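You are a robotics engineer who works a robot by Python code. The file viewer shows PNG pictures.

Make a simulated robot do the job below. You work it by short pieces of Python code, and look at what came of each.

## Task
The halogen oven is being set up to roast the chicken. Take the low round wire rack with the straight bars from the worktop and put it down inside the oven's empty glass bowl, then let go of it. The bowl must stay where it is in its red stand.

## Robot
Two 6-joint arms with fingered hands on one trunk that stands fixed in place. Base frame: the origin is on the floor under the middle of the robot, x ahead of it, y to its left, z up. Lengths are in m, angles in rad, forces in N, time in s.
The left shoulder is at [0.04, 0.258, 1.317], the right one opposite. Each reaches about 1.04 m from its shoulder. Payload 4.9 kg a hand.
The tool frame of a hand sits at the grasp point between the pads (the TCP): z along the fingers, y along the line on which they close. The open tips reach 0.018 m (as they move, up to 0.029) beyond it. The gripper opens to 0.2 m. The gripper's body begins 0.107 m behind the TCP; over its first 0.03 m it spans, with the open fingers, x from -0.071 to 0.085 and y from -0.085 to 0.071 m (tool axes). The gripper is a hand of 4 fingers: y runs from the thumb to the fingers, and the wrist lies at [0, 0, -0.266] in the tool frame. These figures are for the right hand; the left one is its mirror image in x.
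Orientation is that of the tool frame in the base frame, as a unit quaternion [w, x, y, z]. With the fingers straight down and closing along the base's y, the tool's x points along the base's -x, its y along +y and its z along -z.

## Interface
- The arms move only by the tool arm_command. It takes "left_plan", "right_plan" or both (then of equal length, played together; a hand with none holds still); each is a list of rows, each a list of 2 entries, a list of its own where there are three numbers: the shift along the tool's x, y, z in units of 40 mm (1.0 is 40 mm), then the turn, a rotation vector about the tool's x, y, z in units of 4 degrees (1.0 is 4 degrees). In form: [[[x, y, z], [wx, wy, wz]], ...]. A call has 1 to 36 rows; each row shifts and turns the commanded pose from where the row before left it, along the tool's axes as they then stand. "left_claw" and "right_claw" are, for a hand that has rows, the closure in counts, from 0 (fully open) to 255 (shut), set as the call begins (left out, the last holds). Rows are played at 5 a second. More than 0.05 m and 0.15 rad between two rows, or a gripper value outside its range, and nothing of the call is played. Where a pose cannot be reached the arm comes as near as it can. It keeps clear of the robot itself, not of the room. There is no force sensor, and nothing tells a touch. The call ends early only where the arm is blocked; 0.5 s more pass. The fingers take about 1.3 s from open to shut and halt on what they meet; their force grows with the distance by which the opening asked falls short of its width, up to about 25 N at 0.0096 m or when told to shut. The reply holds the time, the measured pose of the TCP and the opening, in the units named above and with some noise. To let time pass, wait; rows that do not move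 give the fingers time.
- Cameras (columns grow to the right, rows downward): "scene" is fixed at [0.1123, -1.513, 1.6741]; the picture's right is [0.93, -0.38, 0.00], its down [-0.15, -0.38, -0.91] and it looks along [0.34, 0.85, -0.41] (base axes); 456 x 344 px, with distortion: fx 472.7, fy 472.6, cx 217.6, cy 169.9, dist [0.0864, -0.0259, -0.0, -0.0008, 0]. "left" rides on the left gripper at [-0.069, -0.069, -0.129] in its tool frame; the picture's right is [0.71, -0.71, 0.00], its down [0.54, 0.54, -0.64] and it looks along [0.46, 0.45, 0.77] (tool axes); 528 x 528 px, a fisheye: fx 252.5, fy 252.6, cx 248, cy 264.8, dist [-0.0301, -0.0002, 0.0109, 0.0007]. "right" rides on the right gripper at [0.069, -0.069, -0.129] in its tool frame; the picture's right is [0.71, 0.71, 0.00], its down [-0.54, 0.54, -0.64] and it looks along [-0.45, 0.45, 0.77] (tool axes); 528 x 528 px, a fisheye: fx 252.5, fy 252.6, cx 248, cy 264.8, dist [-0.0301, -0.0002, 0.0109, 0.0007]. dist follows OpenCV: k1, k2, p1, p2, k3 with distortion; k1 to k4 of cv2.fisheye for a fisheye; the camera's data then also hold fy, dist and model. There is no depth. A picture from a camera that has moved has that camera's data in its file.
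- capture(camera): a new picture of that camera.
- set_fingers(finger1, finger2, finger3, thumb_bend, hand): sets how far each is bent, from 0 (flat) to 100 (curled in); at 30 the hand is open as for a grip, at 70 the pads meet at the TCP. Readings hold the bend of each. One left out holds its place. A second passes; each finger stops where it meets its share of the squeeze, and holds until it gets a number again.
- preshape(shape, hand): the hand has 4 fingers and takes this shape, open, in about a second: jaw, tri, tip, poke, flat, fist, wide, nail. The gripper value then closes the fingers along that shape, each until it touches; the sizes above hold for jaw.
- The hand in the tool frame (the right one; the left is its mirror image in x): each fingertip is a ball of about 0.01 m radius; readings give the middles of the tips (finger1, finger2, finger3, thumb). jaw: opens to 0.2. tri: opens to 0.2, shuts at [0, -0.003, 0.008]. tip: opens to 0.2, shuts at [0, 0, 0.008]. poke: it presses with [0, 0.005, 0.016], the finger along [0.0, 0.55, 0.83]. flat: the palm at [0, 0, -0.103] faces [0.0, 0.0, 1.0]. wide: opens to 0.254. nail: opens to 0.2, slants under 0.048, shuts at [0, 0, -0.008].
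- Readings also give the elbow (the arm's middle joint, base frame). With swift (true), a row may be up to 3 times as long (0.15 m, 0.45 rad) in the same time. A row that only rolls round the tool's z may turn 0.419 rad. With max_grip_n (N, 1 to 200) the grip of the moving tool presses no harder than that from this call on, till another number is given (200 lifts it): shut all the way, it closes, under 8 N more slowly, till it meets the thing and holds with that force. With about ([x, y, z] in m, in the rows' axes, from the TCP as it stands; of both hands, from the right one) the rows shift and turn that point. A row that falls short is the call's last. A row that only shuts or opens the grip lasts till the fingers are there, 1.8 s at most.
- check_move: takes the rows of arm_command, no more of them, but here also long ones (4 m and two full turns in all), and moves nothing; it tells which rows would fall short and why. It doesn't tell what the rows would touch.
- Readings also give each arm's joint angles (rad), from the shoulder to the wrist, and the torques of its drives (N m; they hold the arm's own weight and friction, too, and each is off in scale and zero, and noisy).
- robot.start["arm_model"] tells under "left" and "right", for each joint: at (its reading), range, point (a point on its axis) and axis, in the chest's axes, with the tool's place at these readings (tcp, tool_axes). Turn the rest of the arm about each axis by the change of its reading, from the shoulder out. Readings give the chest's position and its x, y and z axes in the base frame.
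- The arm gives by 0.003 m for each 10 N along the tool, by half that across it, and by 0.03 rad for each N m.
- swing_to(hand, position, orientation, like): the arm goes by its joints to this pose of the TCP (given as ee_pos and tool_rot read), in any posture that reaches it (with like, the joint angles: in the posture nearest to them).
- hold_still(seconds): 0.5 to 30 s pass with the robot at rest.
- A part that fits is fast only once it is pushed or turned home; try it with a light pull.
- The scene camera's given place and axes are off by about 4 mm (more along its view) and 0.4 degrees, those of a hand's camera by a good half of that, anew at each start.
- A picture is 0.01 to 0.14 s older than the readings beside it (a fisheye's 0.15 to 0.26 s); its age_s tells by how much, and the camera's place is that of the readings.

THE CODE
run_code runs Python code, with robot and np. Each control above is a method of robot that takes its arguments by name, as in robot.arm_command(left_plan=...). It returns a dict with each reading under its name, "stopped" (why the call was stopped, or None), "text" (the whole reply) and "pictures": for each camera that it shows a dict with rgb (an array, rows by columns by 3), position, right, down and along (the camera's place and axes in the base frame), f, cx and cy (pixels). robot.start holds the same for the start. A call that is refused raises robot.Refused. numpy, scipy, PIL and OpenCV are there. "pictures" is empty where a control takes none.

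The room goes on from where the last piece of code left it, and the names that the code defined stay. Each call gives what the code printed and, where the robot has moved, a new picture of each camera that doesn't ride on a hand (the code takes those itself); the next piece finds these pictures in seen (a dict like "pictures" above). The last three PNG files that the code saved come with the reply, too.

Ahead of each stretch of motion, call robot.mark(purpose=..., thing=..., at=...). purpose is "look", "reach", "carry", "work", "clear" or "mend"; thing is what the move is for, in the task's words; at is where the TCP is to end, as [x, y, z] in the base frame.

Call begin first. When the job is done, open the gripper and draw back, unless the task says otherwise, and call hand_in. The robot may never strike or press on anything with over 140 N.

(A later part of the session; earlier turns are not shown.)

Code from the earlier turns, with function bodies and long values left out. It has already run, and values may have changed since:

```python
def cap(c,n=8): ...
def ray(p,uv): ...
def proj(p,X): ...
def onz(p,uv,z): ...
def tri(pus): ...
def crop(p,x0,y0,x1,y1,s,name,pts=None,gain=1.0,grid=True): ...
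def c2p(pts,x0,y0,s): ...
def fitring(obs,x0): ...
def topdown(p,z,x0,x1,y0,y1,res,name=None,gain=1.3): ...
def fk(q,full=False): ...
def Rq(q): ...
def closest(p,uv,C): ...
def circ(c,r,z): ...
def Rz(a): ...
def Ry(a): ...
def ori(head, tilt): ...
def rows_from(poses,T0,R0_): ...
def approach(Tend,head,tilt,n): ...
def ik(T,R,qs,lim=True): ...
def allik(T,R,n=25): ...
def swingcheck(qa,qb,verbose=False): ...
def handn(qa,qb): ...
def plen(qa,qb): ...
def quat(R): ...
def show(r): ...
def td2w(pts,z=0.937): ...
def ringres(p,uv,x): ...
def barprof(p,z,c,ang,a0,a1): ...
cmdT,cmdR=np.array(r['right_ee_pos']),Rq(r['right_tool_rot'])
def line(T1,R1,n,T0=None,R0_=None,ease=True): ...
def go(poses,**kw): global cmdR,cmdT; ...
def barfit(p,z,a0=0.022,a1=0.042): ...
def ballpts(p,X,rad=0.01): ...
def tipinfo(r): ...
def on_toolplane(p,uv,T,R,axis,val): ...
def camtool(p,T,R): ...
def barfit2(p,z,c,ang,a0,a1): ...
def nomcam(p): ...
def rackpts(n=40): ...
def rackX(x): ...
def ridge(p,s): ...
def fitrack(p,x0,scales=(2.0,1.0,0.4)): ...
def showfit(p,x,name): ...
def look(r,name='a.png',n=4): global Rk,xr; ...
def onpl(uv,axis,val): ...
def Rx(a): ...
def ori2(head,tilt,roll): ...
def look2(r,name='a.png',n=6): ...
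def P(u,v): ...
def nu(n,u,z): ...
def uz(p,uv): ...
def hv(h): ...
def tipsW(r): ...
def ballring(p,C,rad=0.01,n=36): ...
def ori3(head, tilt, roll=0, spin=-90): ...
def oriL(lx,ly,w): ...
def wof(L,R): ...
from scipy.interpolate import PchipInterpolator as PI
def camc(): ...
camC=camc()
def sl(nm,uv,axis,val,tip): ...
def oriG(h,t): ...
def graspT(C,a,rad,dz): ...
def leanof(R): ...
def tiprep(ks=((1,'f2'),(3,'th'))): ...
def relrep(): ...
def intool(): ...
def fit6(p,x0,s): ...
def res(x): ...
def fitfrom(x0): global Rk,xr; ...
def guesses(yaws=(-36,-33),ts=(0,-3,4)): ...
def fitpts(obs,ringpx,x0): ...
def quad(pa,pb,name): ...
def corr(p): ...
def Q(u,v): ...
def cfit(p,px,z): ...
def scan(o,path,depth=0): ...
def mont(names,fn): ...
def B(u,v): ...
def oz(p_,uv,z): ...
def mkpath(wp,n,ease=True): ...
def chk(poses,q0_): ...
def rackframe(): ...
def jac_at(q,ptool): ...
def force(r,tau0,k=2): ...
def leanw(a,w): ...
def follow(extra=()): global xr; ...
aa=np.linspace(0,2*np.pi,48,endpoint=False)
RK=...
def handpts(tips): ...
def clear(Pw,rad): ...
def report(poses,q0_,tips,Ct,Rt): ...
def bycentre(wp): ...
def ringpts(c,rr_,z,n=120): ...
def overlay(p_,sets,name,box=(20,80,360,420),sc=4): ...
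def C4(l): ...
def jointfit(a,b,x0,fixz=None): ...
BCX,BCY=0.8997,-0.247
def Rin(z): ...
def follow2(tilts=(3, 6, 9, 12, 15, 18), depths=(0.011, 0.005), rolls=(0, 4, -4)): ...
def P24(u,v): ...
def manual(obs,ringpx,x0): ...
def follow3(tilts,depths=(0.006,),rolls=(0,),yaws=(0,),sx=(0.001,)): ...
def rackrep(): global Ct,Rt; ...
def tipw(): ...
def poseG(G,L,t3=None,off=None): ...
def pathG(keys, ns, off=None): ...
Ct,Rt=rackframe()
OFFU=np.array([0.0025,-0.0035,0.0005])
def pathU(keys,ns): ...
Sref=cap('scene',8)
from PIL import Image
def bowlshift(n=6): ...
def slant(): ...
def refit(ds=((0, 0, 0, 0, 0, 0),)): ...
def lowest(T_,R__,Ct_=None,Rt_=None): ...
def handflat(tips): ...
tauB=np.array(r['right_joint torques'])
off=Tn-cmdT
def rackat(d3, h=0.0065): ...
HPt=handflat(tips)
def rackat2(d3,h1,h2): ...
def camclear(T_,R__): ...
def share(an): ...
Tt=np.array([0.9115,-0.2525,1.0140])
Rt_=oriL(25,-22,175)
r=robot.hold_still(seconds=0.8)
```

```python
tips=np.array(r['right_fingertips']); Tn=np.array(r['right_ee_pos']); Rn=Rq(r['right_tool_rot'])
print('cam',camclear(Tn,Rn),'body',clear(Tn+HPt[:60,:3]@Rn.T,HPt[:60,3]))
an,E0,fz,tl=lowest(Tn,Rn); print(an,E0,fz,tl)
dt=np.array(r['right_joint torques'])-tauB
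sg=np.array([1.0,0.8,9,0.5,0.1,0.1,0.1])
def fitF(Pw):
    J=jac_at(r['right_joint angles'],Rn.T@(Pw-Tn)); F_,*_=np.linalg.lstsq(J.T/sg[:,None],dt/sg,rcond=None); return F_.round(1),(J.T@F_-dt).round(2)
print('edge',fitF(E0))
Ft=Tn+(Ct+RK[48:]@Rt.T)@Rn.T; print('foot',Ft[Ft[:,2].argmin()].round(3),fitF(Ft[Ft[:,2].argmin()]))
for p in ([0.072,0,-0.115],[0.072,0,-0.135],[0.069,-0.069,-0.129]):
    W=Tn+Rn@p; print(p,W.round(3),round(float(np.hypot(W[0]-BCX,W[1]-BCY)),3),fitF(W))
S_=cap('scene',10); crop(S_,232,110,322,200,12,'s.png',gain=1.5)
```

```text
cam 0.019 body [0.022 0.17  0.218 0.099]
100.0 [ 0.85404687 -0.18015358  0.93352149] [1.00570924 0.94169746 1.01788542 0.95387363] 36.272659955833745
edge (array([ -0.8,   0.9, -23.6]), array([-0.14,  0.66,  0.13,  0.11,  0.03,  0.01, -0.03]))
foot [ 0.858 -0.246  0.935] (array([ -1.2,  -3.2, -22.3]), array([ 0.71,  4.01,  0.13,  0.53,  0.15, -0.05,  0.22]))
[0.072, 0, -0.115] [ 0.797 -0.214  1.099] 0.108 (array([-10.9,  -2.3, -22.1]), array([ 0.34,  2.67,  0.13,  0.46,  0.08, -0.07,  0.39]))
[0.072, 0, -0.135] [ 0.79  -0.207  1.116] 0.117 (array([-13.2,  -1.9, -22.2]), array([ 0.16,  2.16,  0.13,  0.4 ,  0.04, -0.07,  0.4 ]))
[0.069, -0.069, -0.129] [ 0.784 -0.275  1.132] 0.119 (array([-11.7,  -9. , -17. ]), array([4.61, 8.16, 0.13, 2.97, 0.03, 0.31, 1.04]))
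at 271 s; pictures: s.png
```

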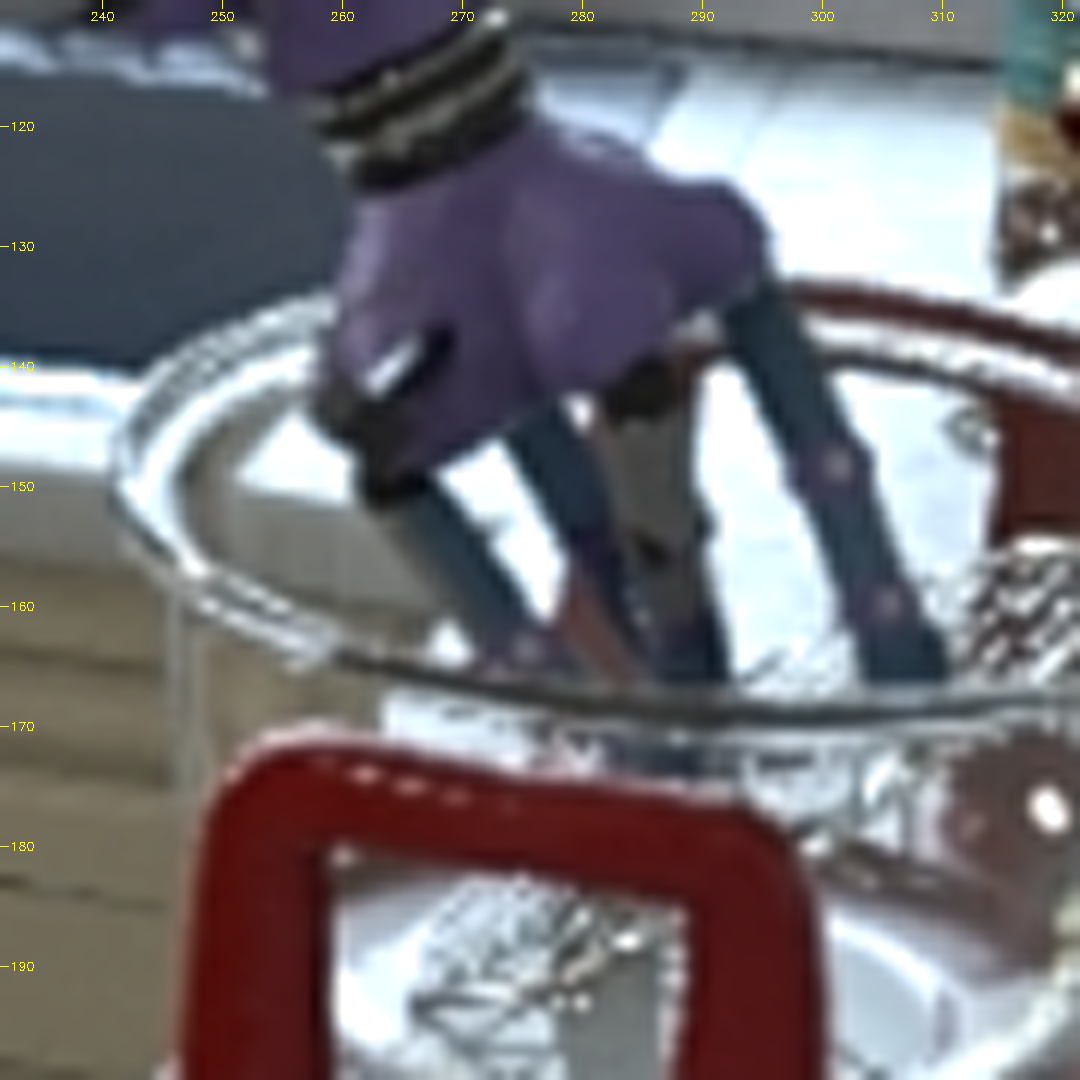

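```python
Rk=cap('right',16)
Ct,Rt=rackframe()
def tool2px(P):
    P=np.atleast_2d(P); Rc_=np.stack([Rk['right'],Rk['down'],Rk['along']],1); Rc0=np.stack([camC['right'],camC['down'],camC['along']],1)
    M_=Rc0@Rc_.T
    return np.asarray(proj(Rk,(P-camC['position'])@M_+Rk['position'])).reshape(-1,2)
v=tips[2]-camC['position']; v/=np.linalg.norm(v); e1=np.cross(v,[0,0,1]); e1/=np.linalg.norm(e1); e2=np.cross(v,e1)
circ=tips[2]+0.01*(np.outer(np.cos(aa),e1)+np.outer(np.sin(aa),e2))
crop(Rk,160,220,235,305,14,'c.png',gain=2.2,pts=[((255,0,0),tool2px(circ)),((0,255,0),tool2px(tips[2]))])
crop(Rk,255,180,345,300,10,'d.png',gain=2.2)
```

```text
at 271 s; pictures: c.png, d.png
```

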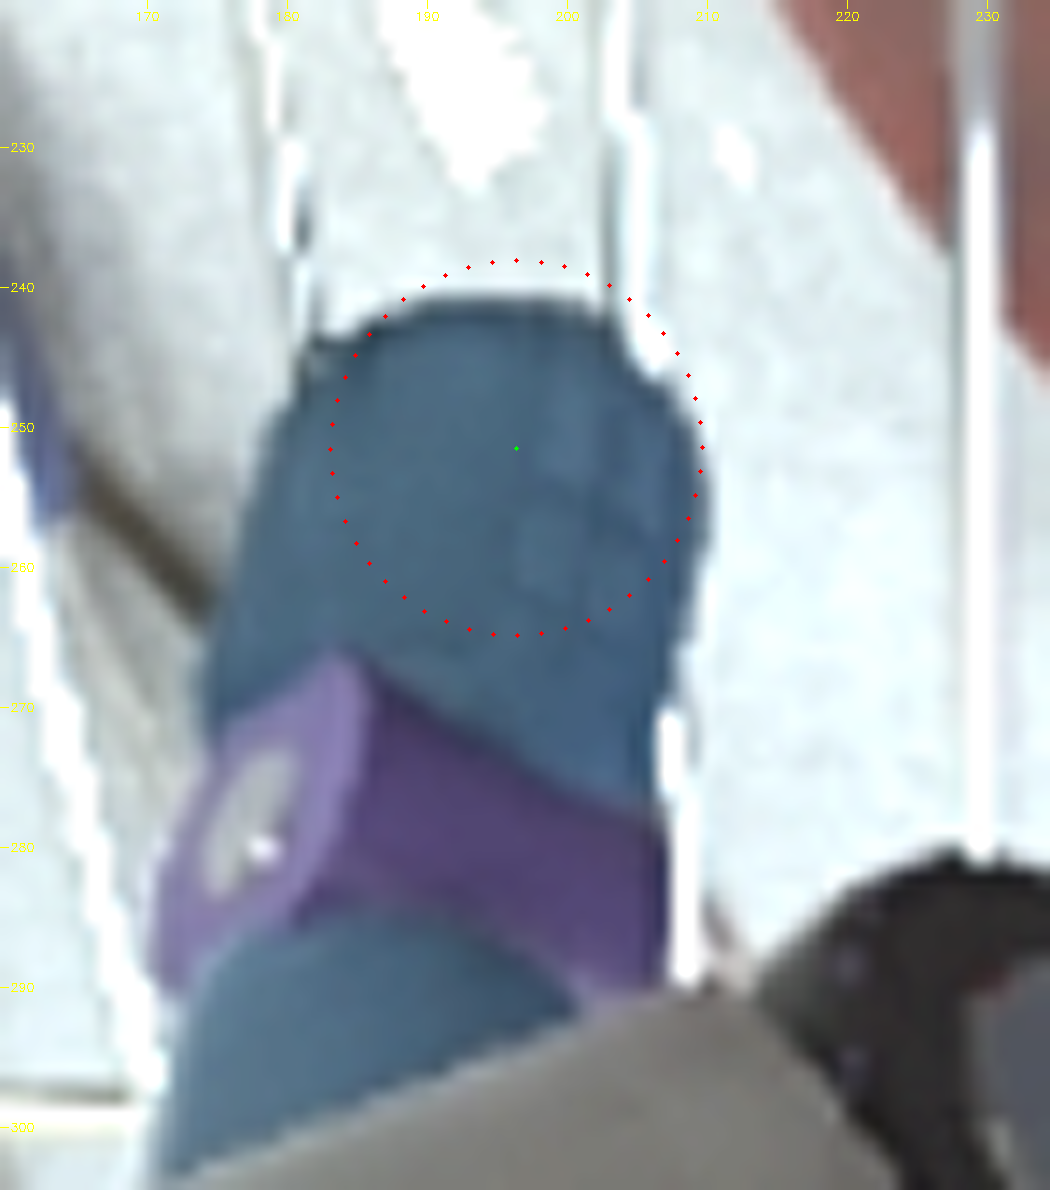

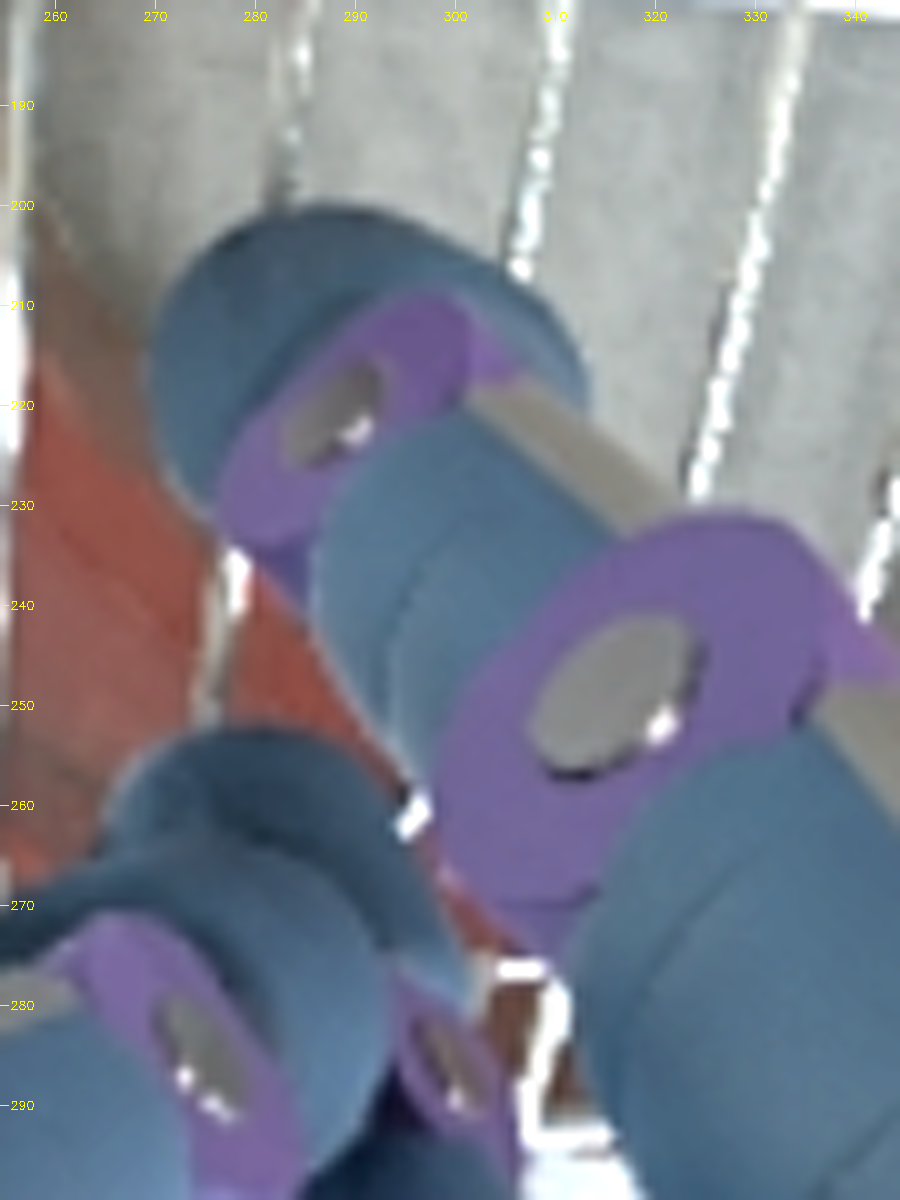

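```python
Rprev=Rt.copy(); Gprev=Rt.T@(np.array(r['right_fingertips'][2])-Ct)
Tt=np.array([0.9165,-0.2600,1.0165]); Rt_=oriL(26.5,-22,175)
print('cam',camclear(Tt,Rt_),'body',clear(Tt+HPt[:60,:3]@Rt_.T,HPt[:60,3]), chk([(Tt,Rt_)],r['right_joint angles'])[0][0].round(2))
def edgeF():
    global Tn,Rn,dt
    Tn=np.array(r['right_ee_pos']); Rn=Rq(r['right_tool_rot']); dt=np.array(r['right_joint torques'])-tauB
    an,E_,fz,tl=lowest(Tn,Rn); Ft=Tn+(Ct+RK[48:]@Rt.T)@Rn.T
    print('edge',an,E_.round(4),'tilt',round(tl,1),'foot z',round(float(Ft[:,2].min()),4),'F',fitF(E_))
r=go(line(Tt-off,Rt_,6)); force(r,tauB,k=0)
r=robot.hold_still(seconds=0.8); show(r)
refit([(0,0,dz,0,ti,ro) for dz,ti in ((0,0),(0.003,-3),(0.007,-7)) for ro in (-2,2)]); rackrep(); slant(); edgeF(); S_=bowlshift()
```

```text
cam 0.005 body [0.015 0.18  0.229 0.092] [ 1.27 -0.13  0.    0.37 -0.06 -1.47 -0.88]
t 273.0 stopped None pos [0.9104, -0.257, 1.0318] rot [0.214, 0.046, 0.964, -0.154] gap 0.0001 flat bend [57.0, 57.0, 56.0, 76.0]
 tips [[0.0299, 0.0054, 0.0194], [0.0005, 0.0326, 0.0193], [-0.0358, -0.0181, 0.0181], [0.0, 0.0258, -0.0094]]
 q [1.361, -0.11, 0.0, 0.262, 0.023, -1.485, -0.887] tau [19.58, 0.12, -0.1, 3.8, -0.84, -0.15, -0.16]
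 err [-0.0037  0.0011  0.016 ] [ 3.15  2.44 -0.2 ]
 dtau [-18.25   1.69  -0.04  -9.62  -0.32  -0.41  -0.14] F on world [  5.3  -7.3 -21.5] along w -5.7
t 273.8 stopped None pos [0.9143, -0.2579, 1.0308] rot [0.219, 0.044, 0.963, -0.15] gap 0.0001 flat bend [53.0, 57.0, 56.0, 76.0]
 tips [[0.0452, 0.0016, 0.0191], [0.0016, 0.0321, 0.0192], [-0.0335, -0.019, 0.0178], [0.0, 0.0258, -0.0094]]
 q [1.339, -0.108, 0.0, 0.3, 0.03, -1.484, -0.899] tau [22.04, -1.66, -0.19, 5.09, -0.61, 0.72, -0.2]
 rack [  0.9267  -0.2459   1.0036  38.4534  -6.1781 -35.8304] score 4.53 
centre [ 0.9264 -0.2472  1.0027] feet z [1.0068 0.9428 1.0191 0.9552]
ring [(0.138, 1.015), (0.119, 0.964), (0.083, 0.935), (0.075, 0.946), (0.097, 0.99), (0.107, 1.042), (0.112, 1.071), (0.129, 1.06)]
f3 r 0.0385 distal 33.0 rack away 8.9 rel slant 41.9
    f1 [-0.0445  0.0157  0.0068]
    f2 [0.0082 0.0085 0.0078]
    f3 [-0.0006 -0.0526  0.0024]
    th [ 0.0041 -0.0002  0.0355]
edge 100.0 [ 0.8594 -0.1832  0.9347] tilt 36.3 foot z 0.9364 F (array([  4.9,  -0.5, -21.7]), array([-0.13,  1.26,  0.13,  0.12,  0.04, -0.11,  0.3 ]))
bowl shift px (1px~3mm) [(-0.05, 0.11, 0.988), (0.02, 0.05, 0.992), (0.2, 0.02, 0.961)]
at 274 s; pictures: scene, a.png
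```

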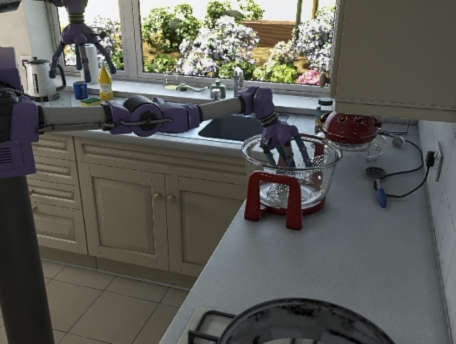

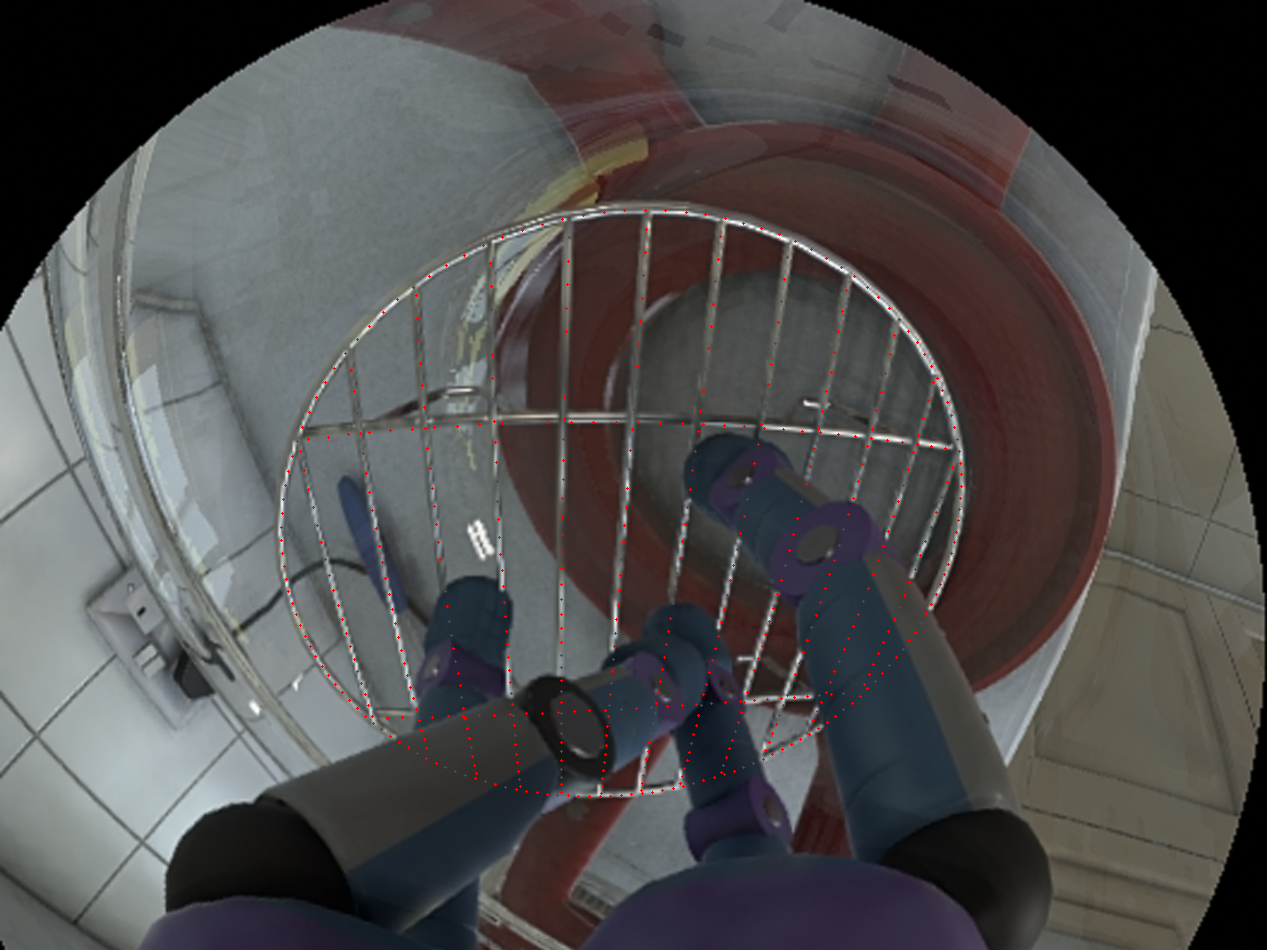

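```python
tips=np.array(r['right_fingertips']); Tn=np.array(r['right_ee_pos']); Rn=Rq(r['right_tool_rot'])
pp=np.array([(0,0.938),(0.092,0.938),(0.105,0.942),(0.122,0.956),(0.126,0.961),(0.131,0.971),(0.135,1.0),(0.138,1.02),(0.143,1.105)])
s_=np.r_[0,np.cumsum(np.linalg.norm(np.diff(pp,axis=0),axis=1))]; u_=np.linspace(0,s_[-1],400); PP=np.c_[np.interp(u_,s_,pp[:,0]),np.interp(u_,s_,pp[:,1])]
def rclear(W):
    rho=np.hypot(W[:,0]-BCX,W[:,1]-BCY); d=np.sqrt((rho[:,None]-PP[None,:,0])**2+(W[:,2:3]-PP[None,:,1])**2).min(1)
    inside=W[:,2]>np.interp(rho,pp[:,0],pp[:,1]); return round(float((d*np.where(inside,1,-1)).min()),4)
print(Ct.round(4),Rt.round(3))
Cf=Ct.copy(); RKt=Cf+RK@Rt.T; HPt=handflat(tips)
for (lx,ly,w) in ((18.5,0,30),(19,0,40),(19,-2,35),(19,2,35)):
    R__=oriL(lx,ly,w); W=RKt@R__.T; c_=R__@Cf
    T_=np.array([0.906-c_[0],-0.245-c_[1],0.942-W[48:,2].min()])
    print((lx,ly,w),T_.round(4),'feet',(T_+W[48:])[:,2].round(3),'normal',(R__@Rt[:,2]).round(3),'yaxis',(R__@Rt[:,1]).round(2),'rack',rclear(T_+W),'cam',camclear(T_,R__),'body',clear(T_+HPt[24:60,:3]@R__.T,HPt[24:60,3]),chk([(T_,R__)],[1.15,0,0,0.7,0.5,-1.7,1.6])[0][0].round(2))
```

```text
[0.0015 0.0196 0.0258] [[-0.736  0.675  0.046]
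 [ 0.676  0.73   0.101]
 [ 0.034  0.106 -0.994]]
(18.5, 0, 30) [ 0.8873 -0.2288  1.0097] feet [0.959 0.957 0.981 0.983 0.944 0.942 0.966 0.969] normal [-0.229 -0.064  0.971] yaxis [ 0.93 -0.29  0.2 ] rack 0.004 cam 0.029 body [0.019 0.171 0.217 0.077] [ 1.25 -0.04  0.    0.48  0.49 -1.69  1.6 ]
(19, 0, 40) [ 0.8846 -0.231   1.007 ] feet [0.953 0.951 0.977 0.98  0.944 0.942 0.969 0.971] normal [-0.228 -0.048  0.972] yaxis [ 0.97 -0.12  0.22] rack 0.004 cam 0.018 body [0.015 0.175 0.219 0.071] [ 1.21 -0.04  0.    0.55  0.5  -1.72  1.43]
(19, -2, 35) [ 0.8859 -0.229   1.0067] feet [0.952 0.95  0.977 0.979 0.944 0.942 0.969 0.971] normal [-0.233 -0.022  0.972] yaxis [ 0.95 -0.21  0.22] rack 0.004 cam 0.016 body [0.014 0.177 0.222 0.076] [ 1.22 -0.05  0.    0.52  0.45 -1.7   1.52]
(19, 2, 35) [ 0.8858 -0.2307  1.0105] feet [0.96  0.958 0.983 0.985 0.944 0.942 0.967 0.97 ] normal [-0.232 -0.091  0.968] yaxis [ 0.95 -0.21  0.21] rack 0.004 cam 0.03 body [0.019 0.169 0.214 0.071] [ 1.22 -0.03  0.    0.54  0.54 -1.72  1.51]
at 274 s; pictures: none, as the robot has not moved
```

```python
c_cmd=cmdT+off+cmdR@Cf
Rend=oriL(19,-2,35); cend=np.array([0.8859,-0.229,1.0075])+Rend@Cf
keys=np.array([[0,*c_cmd,26.5,-22,175],
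      [0.10,0.920,-0.247,1.013,25.5,-19,174],
      [0.22,0.908,-0.247,1.030,23,-12,163],
      [0.42,0.902,-0.247,1.034,20,-5,130],
      [0.64,0.902,-0.246,1.016,19,-2,87],
      [0.84,0.904,-0.245,0.995,19,-2,48],
      [1.0,*cend,19,-2,35]])
f=PI(keys[:,0],keys[:,1:],axis=0)
n=32; t=np.arange(1,n+1)/n
poses=[]
for v in f(t):
    R__=oriL(*v[3:]); poses.append((v[:3]-R__@Cf-OFFU,R__))
o=chk([(T_+OFFU,R__) for T_,R__ in poses],np.array(r['right_joint angles'])); rows=rows_from(poses,cmdT,cmdR)
for (T_,R__),v,rw in zip(poses,o,rows):
    T2=T_+OFFU
    print(T2.round(3),'q4',round(float(v[0][3]),2),round(float(v[1]),4),'rack',rclear(T2+RKt@R__.T),'cam',camclear(T2,R__),'body',clear(T2+HPt[24:60,:3]@R__.T,HPt[24:60,3])[:3],'step',round(np.linalg.norm(rw[0])*40,1),round(np.linalg.norm(rw[1])*4,1))
```

```text
[ 0.914 -0.259  1.025] q4 0.44 0.0 rack -0.0149 cam 0.011 body [0.016 0.175 0.222] step 10.0 0.7
[ 0.911 -0.258  1.033] q4 0.5 0.0 rack -0.0055 cam 0.016 body [0.021 0.17  0.215] step 8.4 1.1
[ 0.908 -0.257  1.04 ] q4 0.54 0.0 rack 0.003 cam 0.02 body [0.025 0.166 0.208] step 7.2 1.3
[ 0.904 -0.258  1.045] q4 0.58 0.0 rack 0.0084 cam 0.024 body [0.028 0.161 0.201] step 6.4 2.0
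[ 0.9   -0.259  1.05 ] q4 0.61 0.0 rack 0.0118 cam 0.027 body [0.032 0.156 0.192] step 6.4 3.6
[ 0.896 -0.26   1.054] q4 0.64 0.0 rack 0.0146 cam 0.029 body [0.032 0.151 0.185] step 5.4 4.4
[ 0.893 -0.261  1.055] q4 0.65 0.0 rack 0.0165 cam 0.029 body [0.033 0.148 0.181] step 3.6 4.4
[ 0.891 -0.261  1.056] q4 0.66 0.0 rack 0.0176 cam 0.028 body [0.034 0.147 0.179] step 2.4 4.4
[ 0.889 -0.261  1.056] q4 0.67 0.0 rack 0.0186 cam 0.027 body [0.034 0.145 0.176] step 2.4 5.0
[ 0.886 -0.261  1.056] q4 0.67 0.0 rack 0.0194 cam 0.026 body [0.033 0.143 0.173] step 2.4 5.5
[ 0.884 -0.261  1.056] q4 0.68 0.0 rack 0.0201 cam 0.026 body [0.033 0.142 0.171] step 2.3 5.8
[ 0.882 -0.26   1.055] q4 0.68 0.0 rack 0.0205 cam 0.025 body [0.032 0.141 0.171] step 2.1 5.9
[ 0.88  -0.259  1.055] q4 0.68 0.0 rack 0.0208 cam 0.025 body [0.033 0.142 0.172] step 1.9 5.9
[ 0.879 -0.258  1.054] q4 0.68 0.0 rack 0.0208 cam 0.025 body [0.031 0.143 0.172] step 1.8 5.8
[ 0.878 -0.257  1.052] q4 0.69 0.0 rack 0.0208 cam 0.024 body [0.029 0.143 0.172] step 2.5 6.0
[ 0.877 -0.255  1.049] q4 0.69 0.0 rack 0.0206 cam 0.022 body [0.027 0.145 0.174] step 3.3 6.2
[ 0.876 -0.253  1.046] q4 0.69 0.0 rack 0.0203 cam 0.02 body [0.025 0.147 0.178] step 3.9 6.3
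[ 0.876 -0.251  1.043] q4 0.69 0.0 rack 0.0198 cam 0.018 body [0.023 0.151 0.183] step 4.2 6.4
[ 0.875 -0.249  1.039] q4 0.69 0.0 rack 0.0192 cam 0.017 body [0.02  0.154 0.185] step 4.2 6.3
[ 0.875 -0.247  1.035] q4 0.68 0.0 rack 0.0187 cam 0.016 body [0.018 0.156 0.189] step 4.1 6.2
[ 0.875 -0.244  1.032] q4 0.68 0.0 rack 0.0182 cam 0.015 body [0.016 0.159 0.192] step 3.9 6.2
[ 0.875 -0.242  1.029] q4 0.68 0.0 rack 0.0176 cam 0.014 body [0.014 0.162 0.197] step 4.2 6.7
[ 0.876 -0.24   1.025] q4 0.66 0.0 rack 0.017 cam 0.014 body [0.014 0.166 0.202] step 4.5 6.9
[ 0.877 -0.237  1.022] q4 0.65 0.0 rack 0.0165 cam 0.014 body [0.014 0.168 0.205] step 4.4 6.8
[ 0.879 -0.235  1.018] q4 0.63 0.0 rack 0.016 cam 0.014 body [0.014 0.17  0.209] step 4.1 6.3
[ 0.88  -0.233  1.016] q4 0.61 0.0 rack 0.0156 cam 0.014 body [0.014 0.172 0.212] step 3.5 5.4
[ 0.881 -0.232  1.014] q4 0.6 0.0 rack 0.0153 cam 0.015 body [0.013 0.173 0.215] step 2.6 4.1
[ 0.882 -0.231  1.012] q4 0.58 0.0 rack 0.0128 cam 0.015 body [0.013 0.175 0.217] step 2.2 3.4
[ 0.883 -0.23   1.01 ] q4 0.57 0.0 rack 0.0101 cam 0.015 body [0.013 0.176 0.219] step 2.0 3.1
[ 0.884 -0.23   1.009] q4 0.55 0.0 rack 0.0078 cam 0.016 body [0.013 0.176 0.22 ] step 1.8 2.7
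[ 0.885 -0.229  1.008] q4 0.54 0.0 rack 0.006 cam 0.017 body [0.013 0.176 0.221] step 1.4 2.1
[ 0.886 -0.229  1.008] q4 0.53 0.0 rack 0.0048 cam 0.017 body [0.014 0.176 0.221] step 1.1 1.4
at 274 s; pictures: none, as the robot has not moved
```

```python
robot.mark(purpose="mend",thing="low round wire rack",at=[0.886,-0.229,1.008])
Rprev=Rt.copy(); Gprev=Rt.T@(np.array(r['right_fingertips'][2])-Ct)
r=go(poses[:6]); force(r,tauB,k=0)
refit([(0,0,dz,ya,ti,0) for dz,ti in ((0,0),(-0.003,4),(-0.006,8)) for ya in (-3,3)]); rackrep(); slant()
```

```text
t 275.5 stopped None pos [0.8952, -0.2574, 1.0548] rot [0.217, 0.113, 0.965, -0.094] gap 0.0001 flat bend [57.0, 60.0, 57.0, 77.0]
 tips [[0.0315, 0.0057, 0.0192], [-0.0178, 0.0261, 0.0164], [-0.0317, 0.0041, 0.0192], [-0.0002, 0.0309, -0.013]]
 q [1.203, -0.084, 0.0, 0.646, 0.243, -1.74, -0.754] tau [36.69, -1.44, -0.19, 12.56, -0.6, 0.31, -0.04]
 err [ 0.0013 -0.0009  0.0017] [ 0.15 -0.05 -0.18]
 dtau [-1.14  0.13 -0.13 -0.86 -0.08  0.05 -0.02] F on world [ 1.  -0.6 -1.9] along w -0.3
 rack [  0.9192  -0.2253   1.0237  28.6857 -13.7737 -30.6991] score 0.67 
centre [ 0.9177 -0.2261  1.0235] feet z [1.0148 0.9602 1.0417 0.9871]
ring [(0.14, 1.051), (0.141, 1.002), (0.117, 0.966), (0.092, 0.963), (0.088, 0.996), (0.089, 1.045), (0.091, 1.081), (0.114, 1.084)]
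f3 r 0.032 distal 33.0 rack away 11.8 rel slant 44.8
    f1 [-0.0466 -0.0073  0.0084]
    f2 [ 0.0043 -0.0232  0.0103]
    f3 [ 0.0012 -0.0484  0.004 ]
    th [-0.0069 -0.0123  0.0411]
at 276 s; pictures: scene, a.png
```

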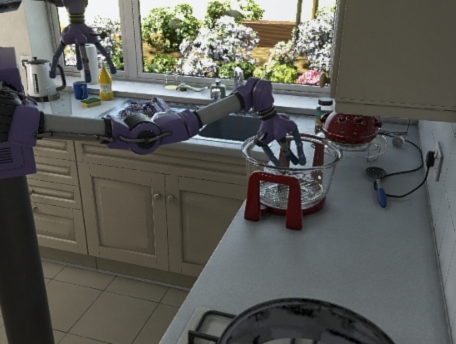

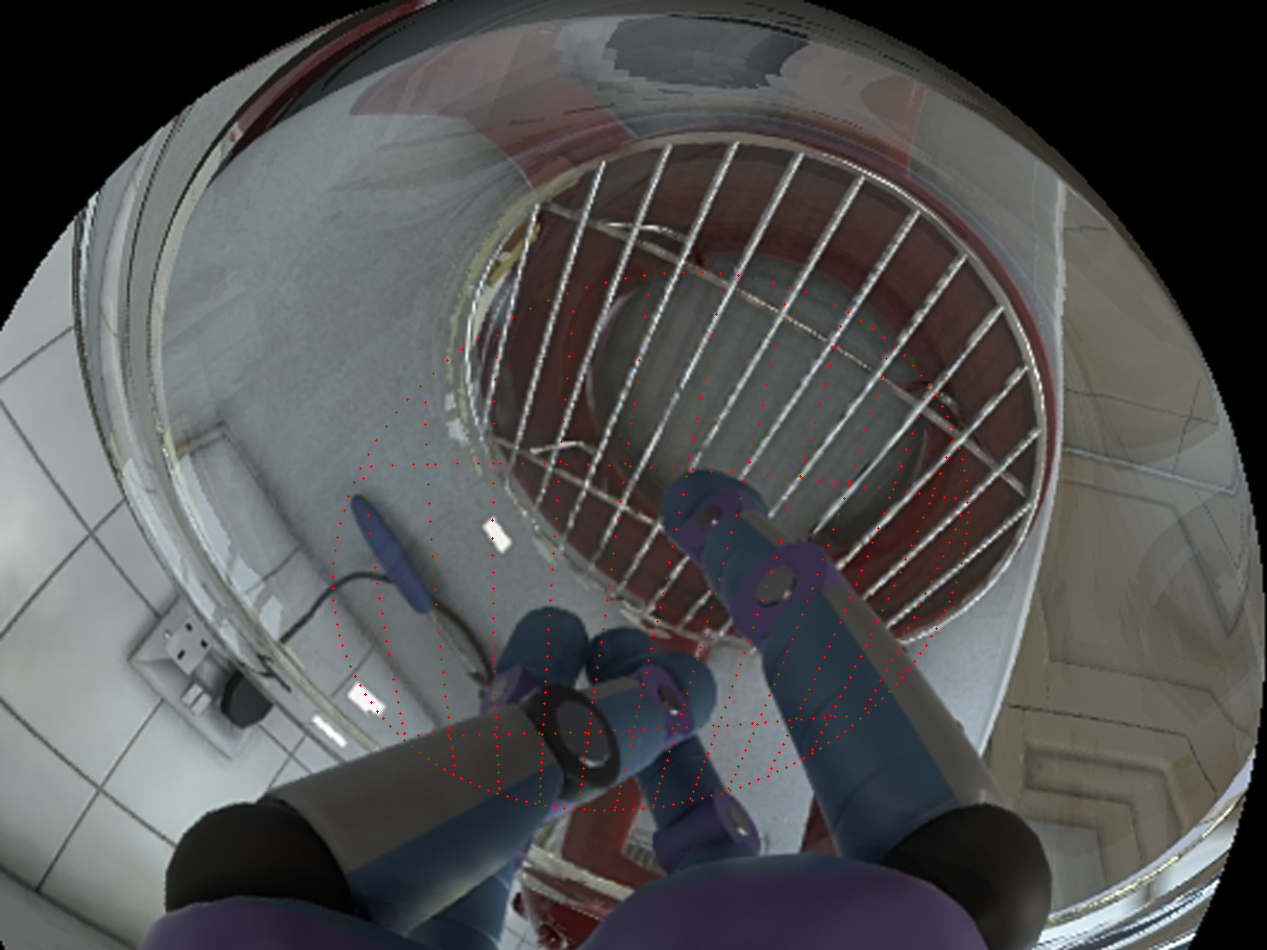

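```python
Rk=cap('right',10)
ys=[-0.099,-0.081,-0.063,-0.045,-0.027,-0.009,0.009,0.027,0.045,0.063,0.081,0.099]
px=[(540,203),(603,162),(668,143),(736,142),(802,154),(864,177),(920,211),(966,254),(1003,305),(1028,365),(1039,429),(1033,497)]
obs=[((-np.sqrt(0.115**2-y_**2),y_,0),p_) for y_,p_ in zip(ys,px)]
xm=manual(obs,[(470,360),(478,420),(510,495),(560,560),(630,610),(740,645),(930,630),(990,575),(490,265)],np.array([0.895,-0.247,0.965,50,0,0]))
xr,s=fitrack(Rk,xm,scales=(1.5,0.8,0.4)); print(xr.round(4),round(s,2)); showfit(Rk,xr,'a.png')
Ct,Rt=rackframe(); rackrep(); S_=bowlshift(10); crop(S_,225,110,365,240,8,'s.png',gain=1.3)
```

```text
[ 0.8952 -0.2435  0.9613 11.3537 -0.5853  0.5154] rms 0.76
[ 0.8932 -0.2444  0.9629 11.3451 -1.0722  1.4568] 5.87
centre [ 0.8915 -0.2452  0.9628] feet z [0.9335 0.9362 0.9354 0.9381]
ring [(0.109, 0.965), (0.114, 0.966), (0.12, 0.966), (0.125, 0.963), (0.124, 0.961), (0.12, 0.959), (0.114, 0.96), (0.109, 0.962)]
bowl shift px (1px~3mm) [(0.01, 0.0, 0.998), (0.05, 0.16, 0.982), (-0.44, -0.01, 0.913)]
at 276 s; pictures: a.png, s.png
```

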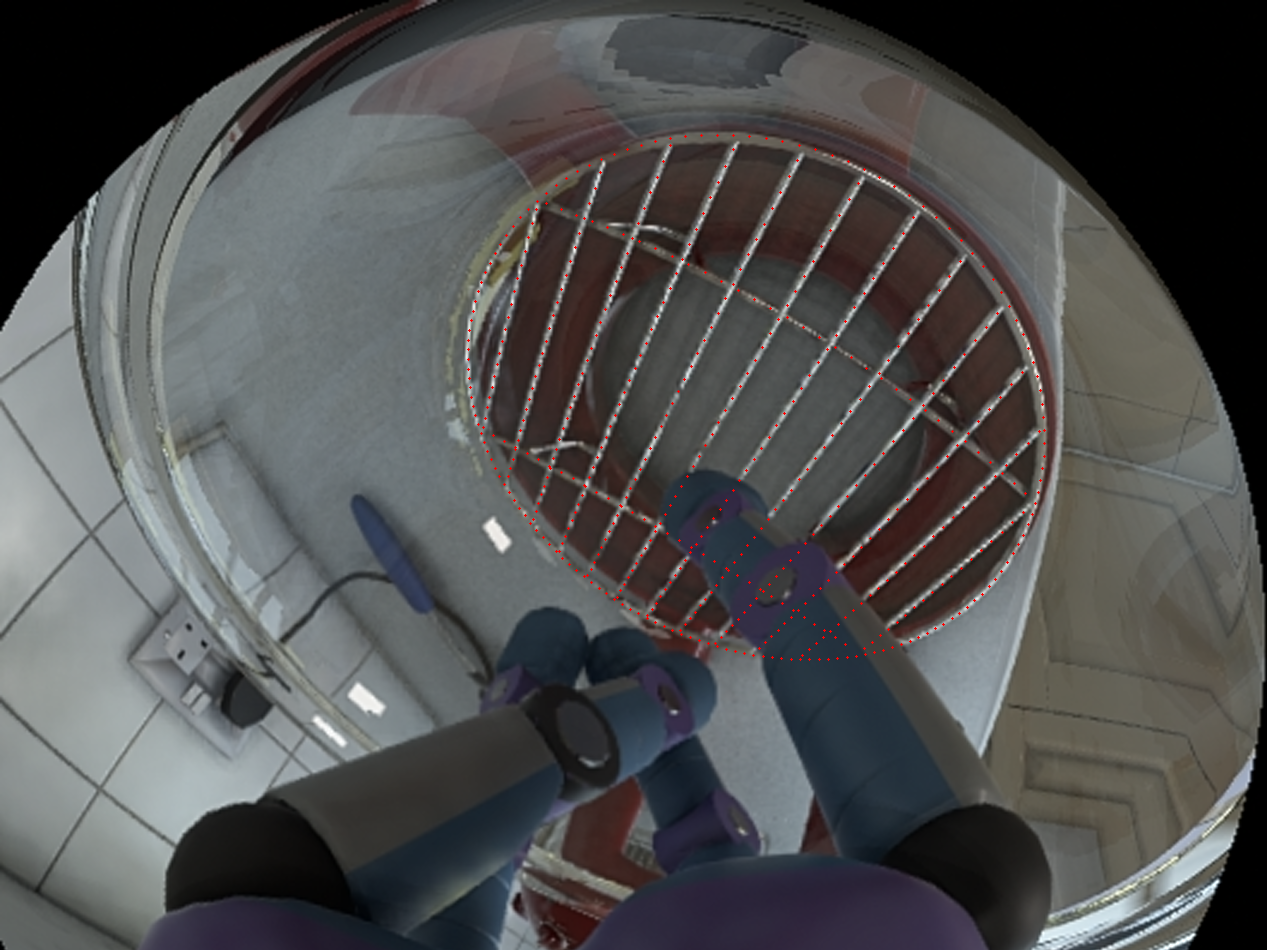

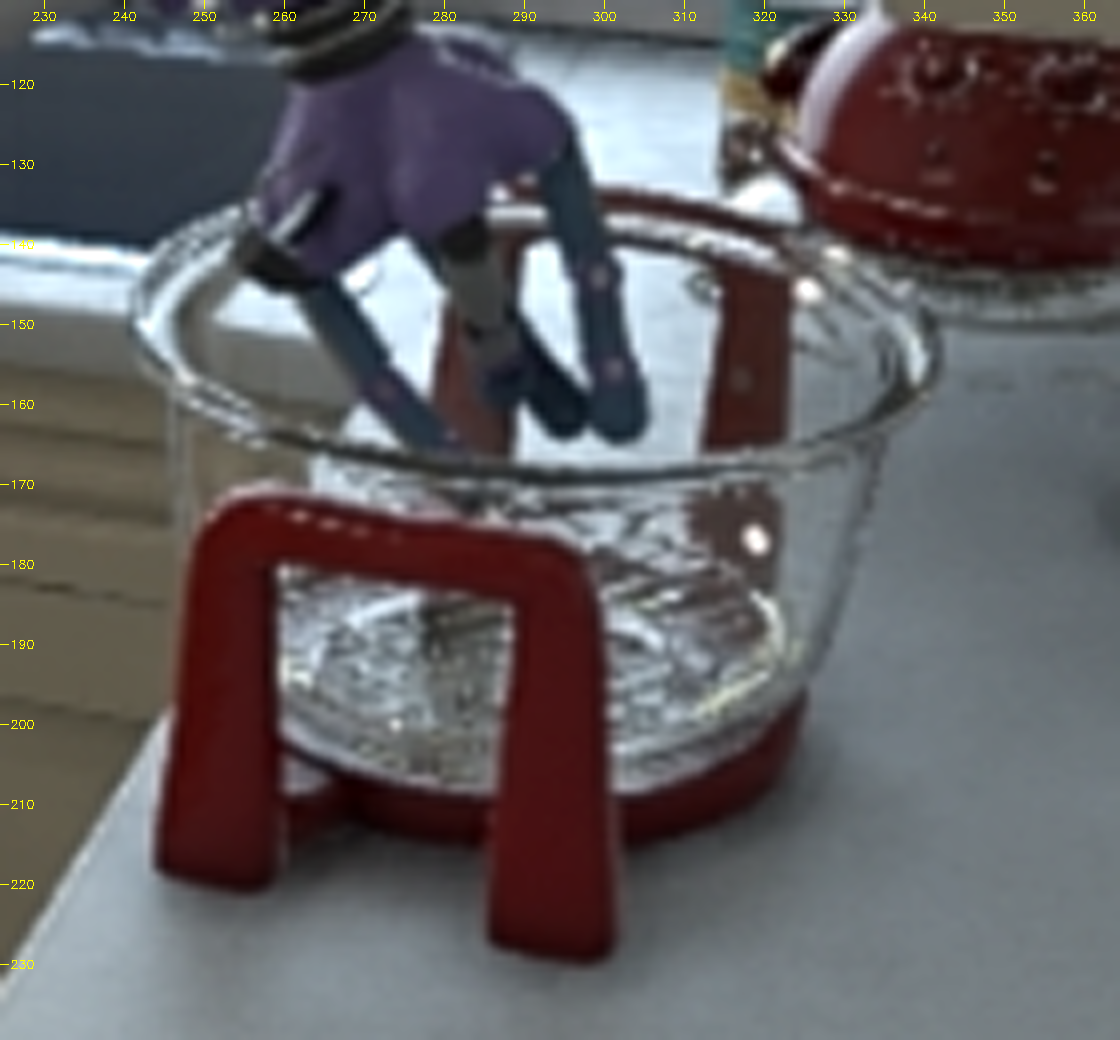

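```python
v0=f(t[5]); print(v0.round(3))
wp=[[*cmdT,*v0[3:]],[0.880,-0.255,1.11,24,-10,166],[0.845,-0.255,1.18,23,-6,163],[0.76,-0.26,1.235,18,-2,158],[0.62,-0.27,1.26,10,0,150]]
poses=mkpath(wp,18)
HPt=handflat(np.array(r['right_fingertips']))
o=chk([(T_+OFFU,R__) for T_,R__ in poses],np.array(r['right_joint angles'])); rows=rows_from(poses,cmdT,cmdR)
cl=np.array([clear(T_+OFFU+HPt[:,:3]@R__.T,HPt[:,3]) for T_,R__ in poses]); print('min clear',cl.min(0),'ik',max(float(v[1]) for v in o),'steps',max(np.linalg.norm(rw[0])*40 for rw in rows),max(np.linalg.norm(rw[1])*4 for rw in rows))
cm=robot.check_move(right_plan=rows)['text']; print(cm)
assert cl.min()>0.015 and 'every row is in reach' in cm
robot.mark(purpose="clear",thing="low round wire rack",at=[0.62,-0.27,1.26])
r=go(poses)
r=robot.preshape(shape='jaw',hand='right'); show(r)
S_=bowlshift(10)
Image.fromarray(S_['rgb']).resize((1368,1032),Image.LANCZOS).save('s.png')
Image.fromarray(Sref['rgb']).resize((1368,1032),Image.LANCZOS).save('s0.png')
crop(S_,225,110,365,240,8,'c.png',gain=1.3)
```

```text
[  0.91   -0.247   1.027  23.671 -13.782 166.86 ]
min clear [0.027 0.128 0.117 0.077] ik 0.14139410590732143 steps 28.98551900588657 2.469497154276037
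right hand would fall short: row 11, 12, 13, 14, 15, 16, 17, 18 (row 11: joint 5 at its end (1 is at the shoulder); short by 0.029 m and 0.035 rad; no clear posture reaches the last pose from here)
right fingertips at the last pose, as now bent (base frame): [[0.6, -0.252, 1.238], [0.653, -0.259, 1.251], [0.654, -0.285, 1.248], [0.635, -0.246, 1.277]]
Traceback (most recent call last):
  File "code196", line 8, in <module>
    assert cl.min()>0.015 and 'every row is in reach' in cm
           ^^^^^^^^^^^^^^^^^^^^^^^^^^^^^^^^^^^^^^^^^^^^^^^^
AssertionError
at 276 s; pictures: scene
```

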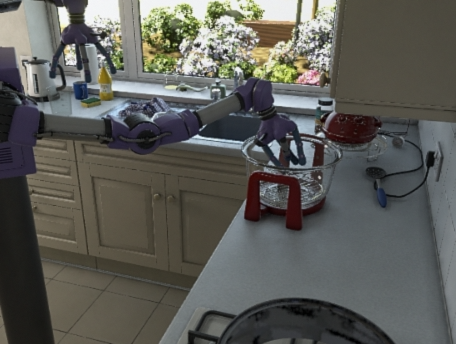

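```python
wp=[[*cmdT,*v0[3:]],[0.884,-0.255,1.11,25,-10,166],[0.855,-0.255,1.175,30,-6,165],[0.78,-0.258,1.215,38,-2,164],[0.63,-0.262,1.23,48,0,163]]
poses=mkpath(wp,18)
o=chk([(T_+OFFU,R__) for T_,R__ in poses],np.array(r['right_joint angles'])); rows=rows_from(poses,cmdT,cmdR)
cl=np.array([clear(T_+OFFU+HPt[:,:3]@R__.T,HPt[:,3]) for T_,R__ in poses]); print('min clear',cl.min(0),'ik',max(float(v[1]) for v in o),'steps',max(np.linalg.norm(rw[0])*40 for rw in rows),max(np.linalg.norm(rw[1])*4 for rw in rows))
print(np.array([v[0] for v in o[::3]]+[o[-1][0]]).round(2))
cm=robot.check_move(right_plan=rows)['text']; print(cm)
assert cl.min()>0.015 and 'every row is in reach' in cm
robot.mark(purpose="clear",thing="low round wire rack",at=[0.63,-0.262,1.23])
r=go(poses)
r=robot.preshape(shape='jaw',hand='right'); show(r)
S_=bowlshift(10)
Image.fromarray(Sref['rgb']).resize((1368,1032),Image.LANCZOS).save('s0.png')
Image.fromarray(S_['rgb']).resize((1368,1032),Image.LANCZOS).save('s.png')
crop(S_,225,110,365,240,8,'c.png',gain=1.3)
```

```text
min clear [0.027 0.127 0.124 0.077] ik 2.4318457648978337e-08 steps 27.434517398824646 2.9821688566619744
[[ 1.21 -0.08  0.    0.66  0.26 -1.76 -0.75]
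 [ 1.2  -0.07  0.    0.8   0.4  -1.91 -0.7 ]
 [ 1.12 -0.05  0.    1.11  0.59 -2.12 -0.6 ]
 [ 0.95 -0.02  0.    1.55  0.82 -2.34 -0.45]
 [ 0.79  0.01  0.    1.89  0.98 -2.5  -0.3 ]
 [ 0.68  0.03  0.    2.12  1.13 -2.64 -0.16]
 [ 0.64  0.04  0.    2.21  1.2  -2.7  -0.09]]
every row is in reach
right fingertips at the last pose, as now bent (base frame): [[0.627, -0.251, 1.197], [0.661, -0.245, 1.239], [0.667, -0.27, 1.242], [0.628, -0.235, 1.247]]
t 279.6 stopped None pos [0.6304, -0.2645, 1.2317] rot [0.402, 0.137, 0.903, 0.062] gap 0.0001 flat bend [57.0, 57.0, 57.0, 77.0]
 tips [[0.0315, 0.0057, 0.0192], [-0.0152, 0.0311, 0.0184], [-0.0317, 0.0041, 0.0192], [-0.0002, 0.0309, -0.013]]
 q [0.639, 0.044, 0.0, 2.215, 1.197, -2.7, -0.093] tau [23.34, -0.03, -0.19, 5.78, -0.09, 0.37, -0.05]
 err [ 0.0004 -0.0025  0.0017] [ 0.29 -0.01 -0.12]
t 280.5 stopped None pos [0.6305, -0.2648, 1.2315] rot [0.402, 0.136, 0.903, 0.061] gap 0.1998 jaw bend [31.0, 31.0, 31.0, 30.0]
 tips [[0.107, 0.001, 0.0101], [-0.0006, 0.1061, 0.0099], [-0.1082, 0.0006, 0.0091], [-0.0001, -0.1034, 0.0117]]
 q [0.641, 0.044, 0.0, 2.213, 1.201, -2.704, -0.089] tau [23.41, -0.7, -0.04, 6.14, -0.16, 0.33, -0.12]
bowl shift px (1px~3mm) [(-0.0, -0.01, 0.998), (0.06, 0.17, 0.984), (-0.47, -0.01, 0.908)]
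at 281 s; pictures: scene, s0.png, s.png, c.png
```

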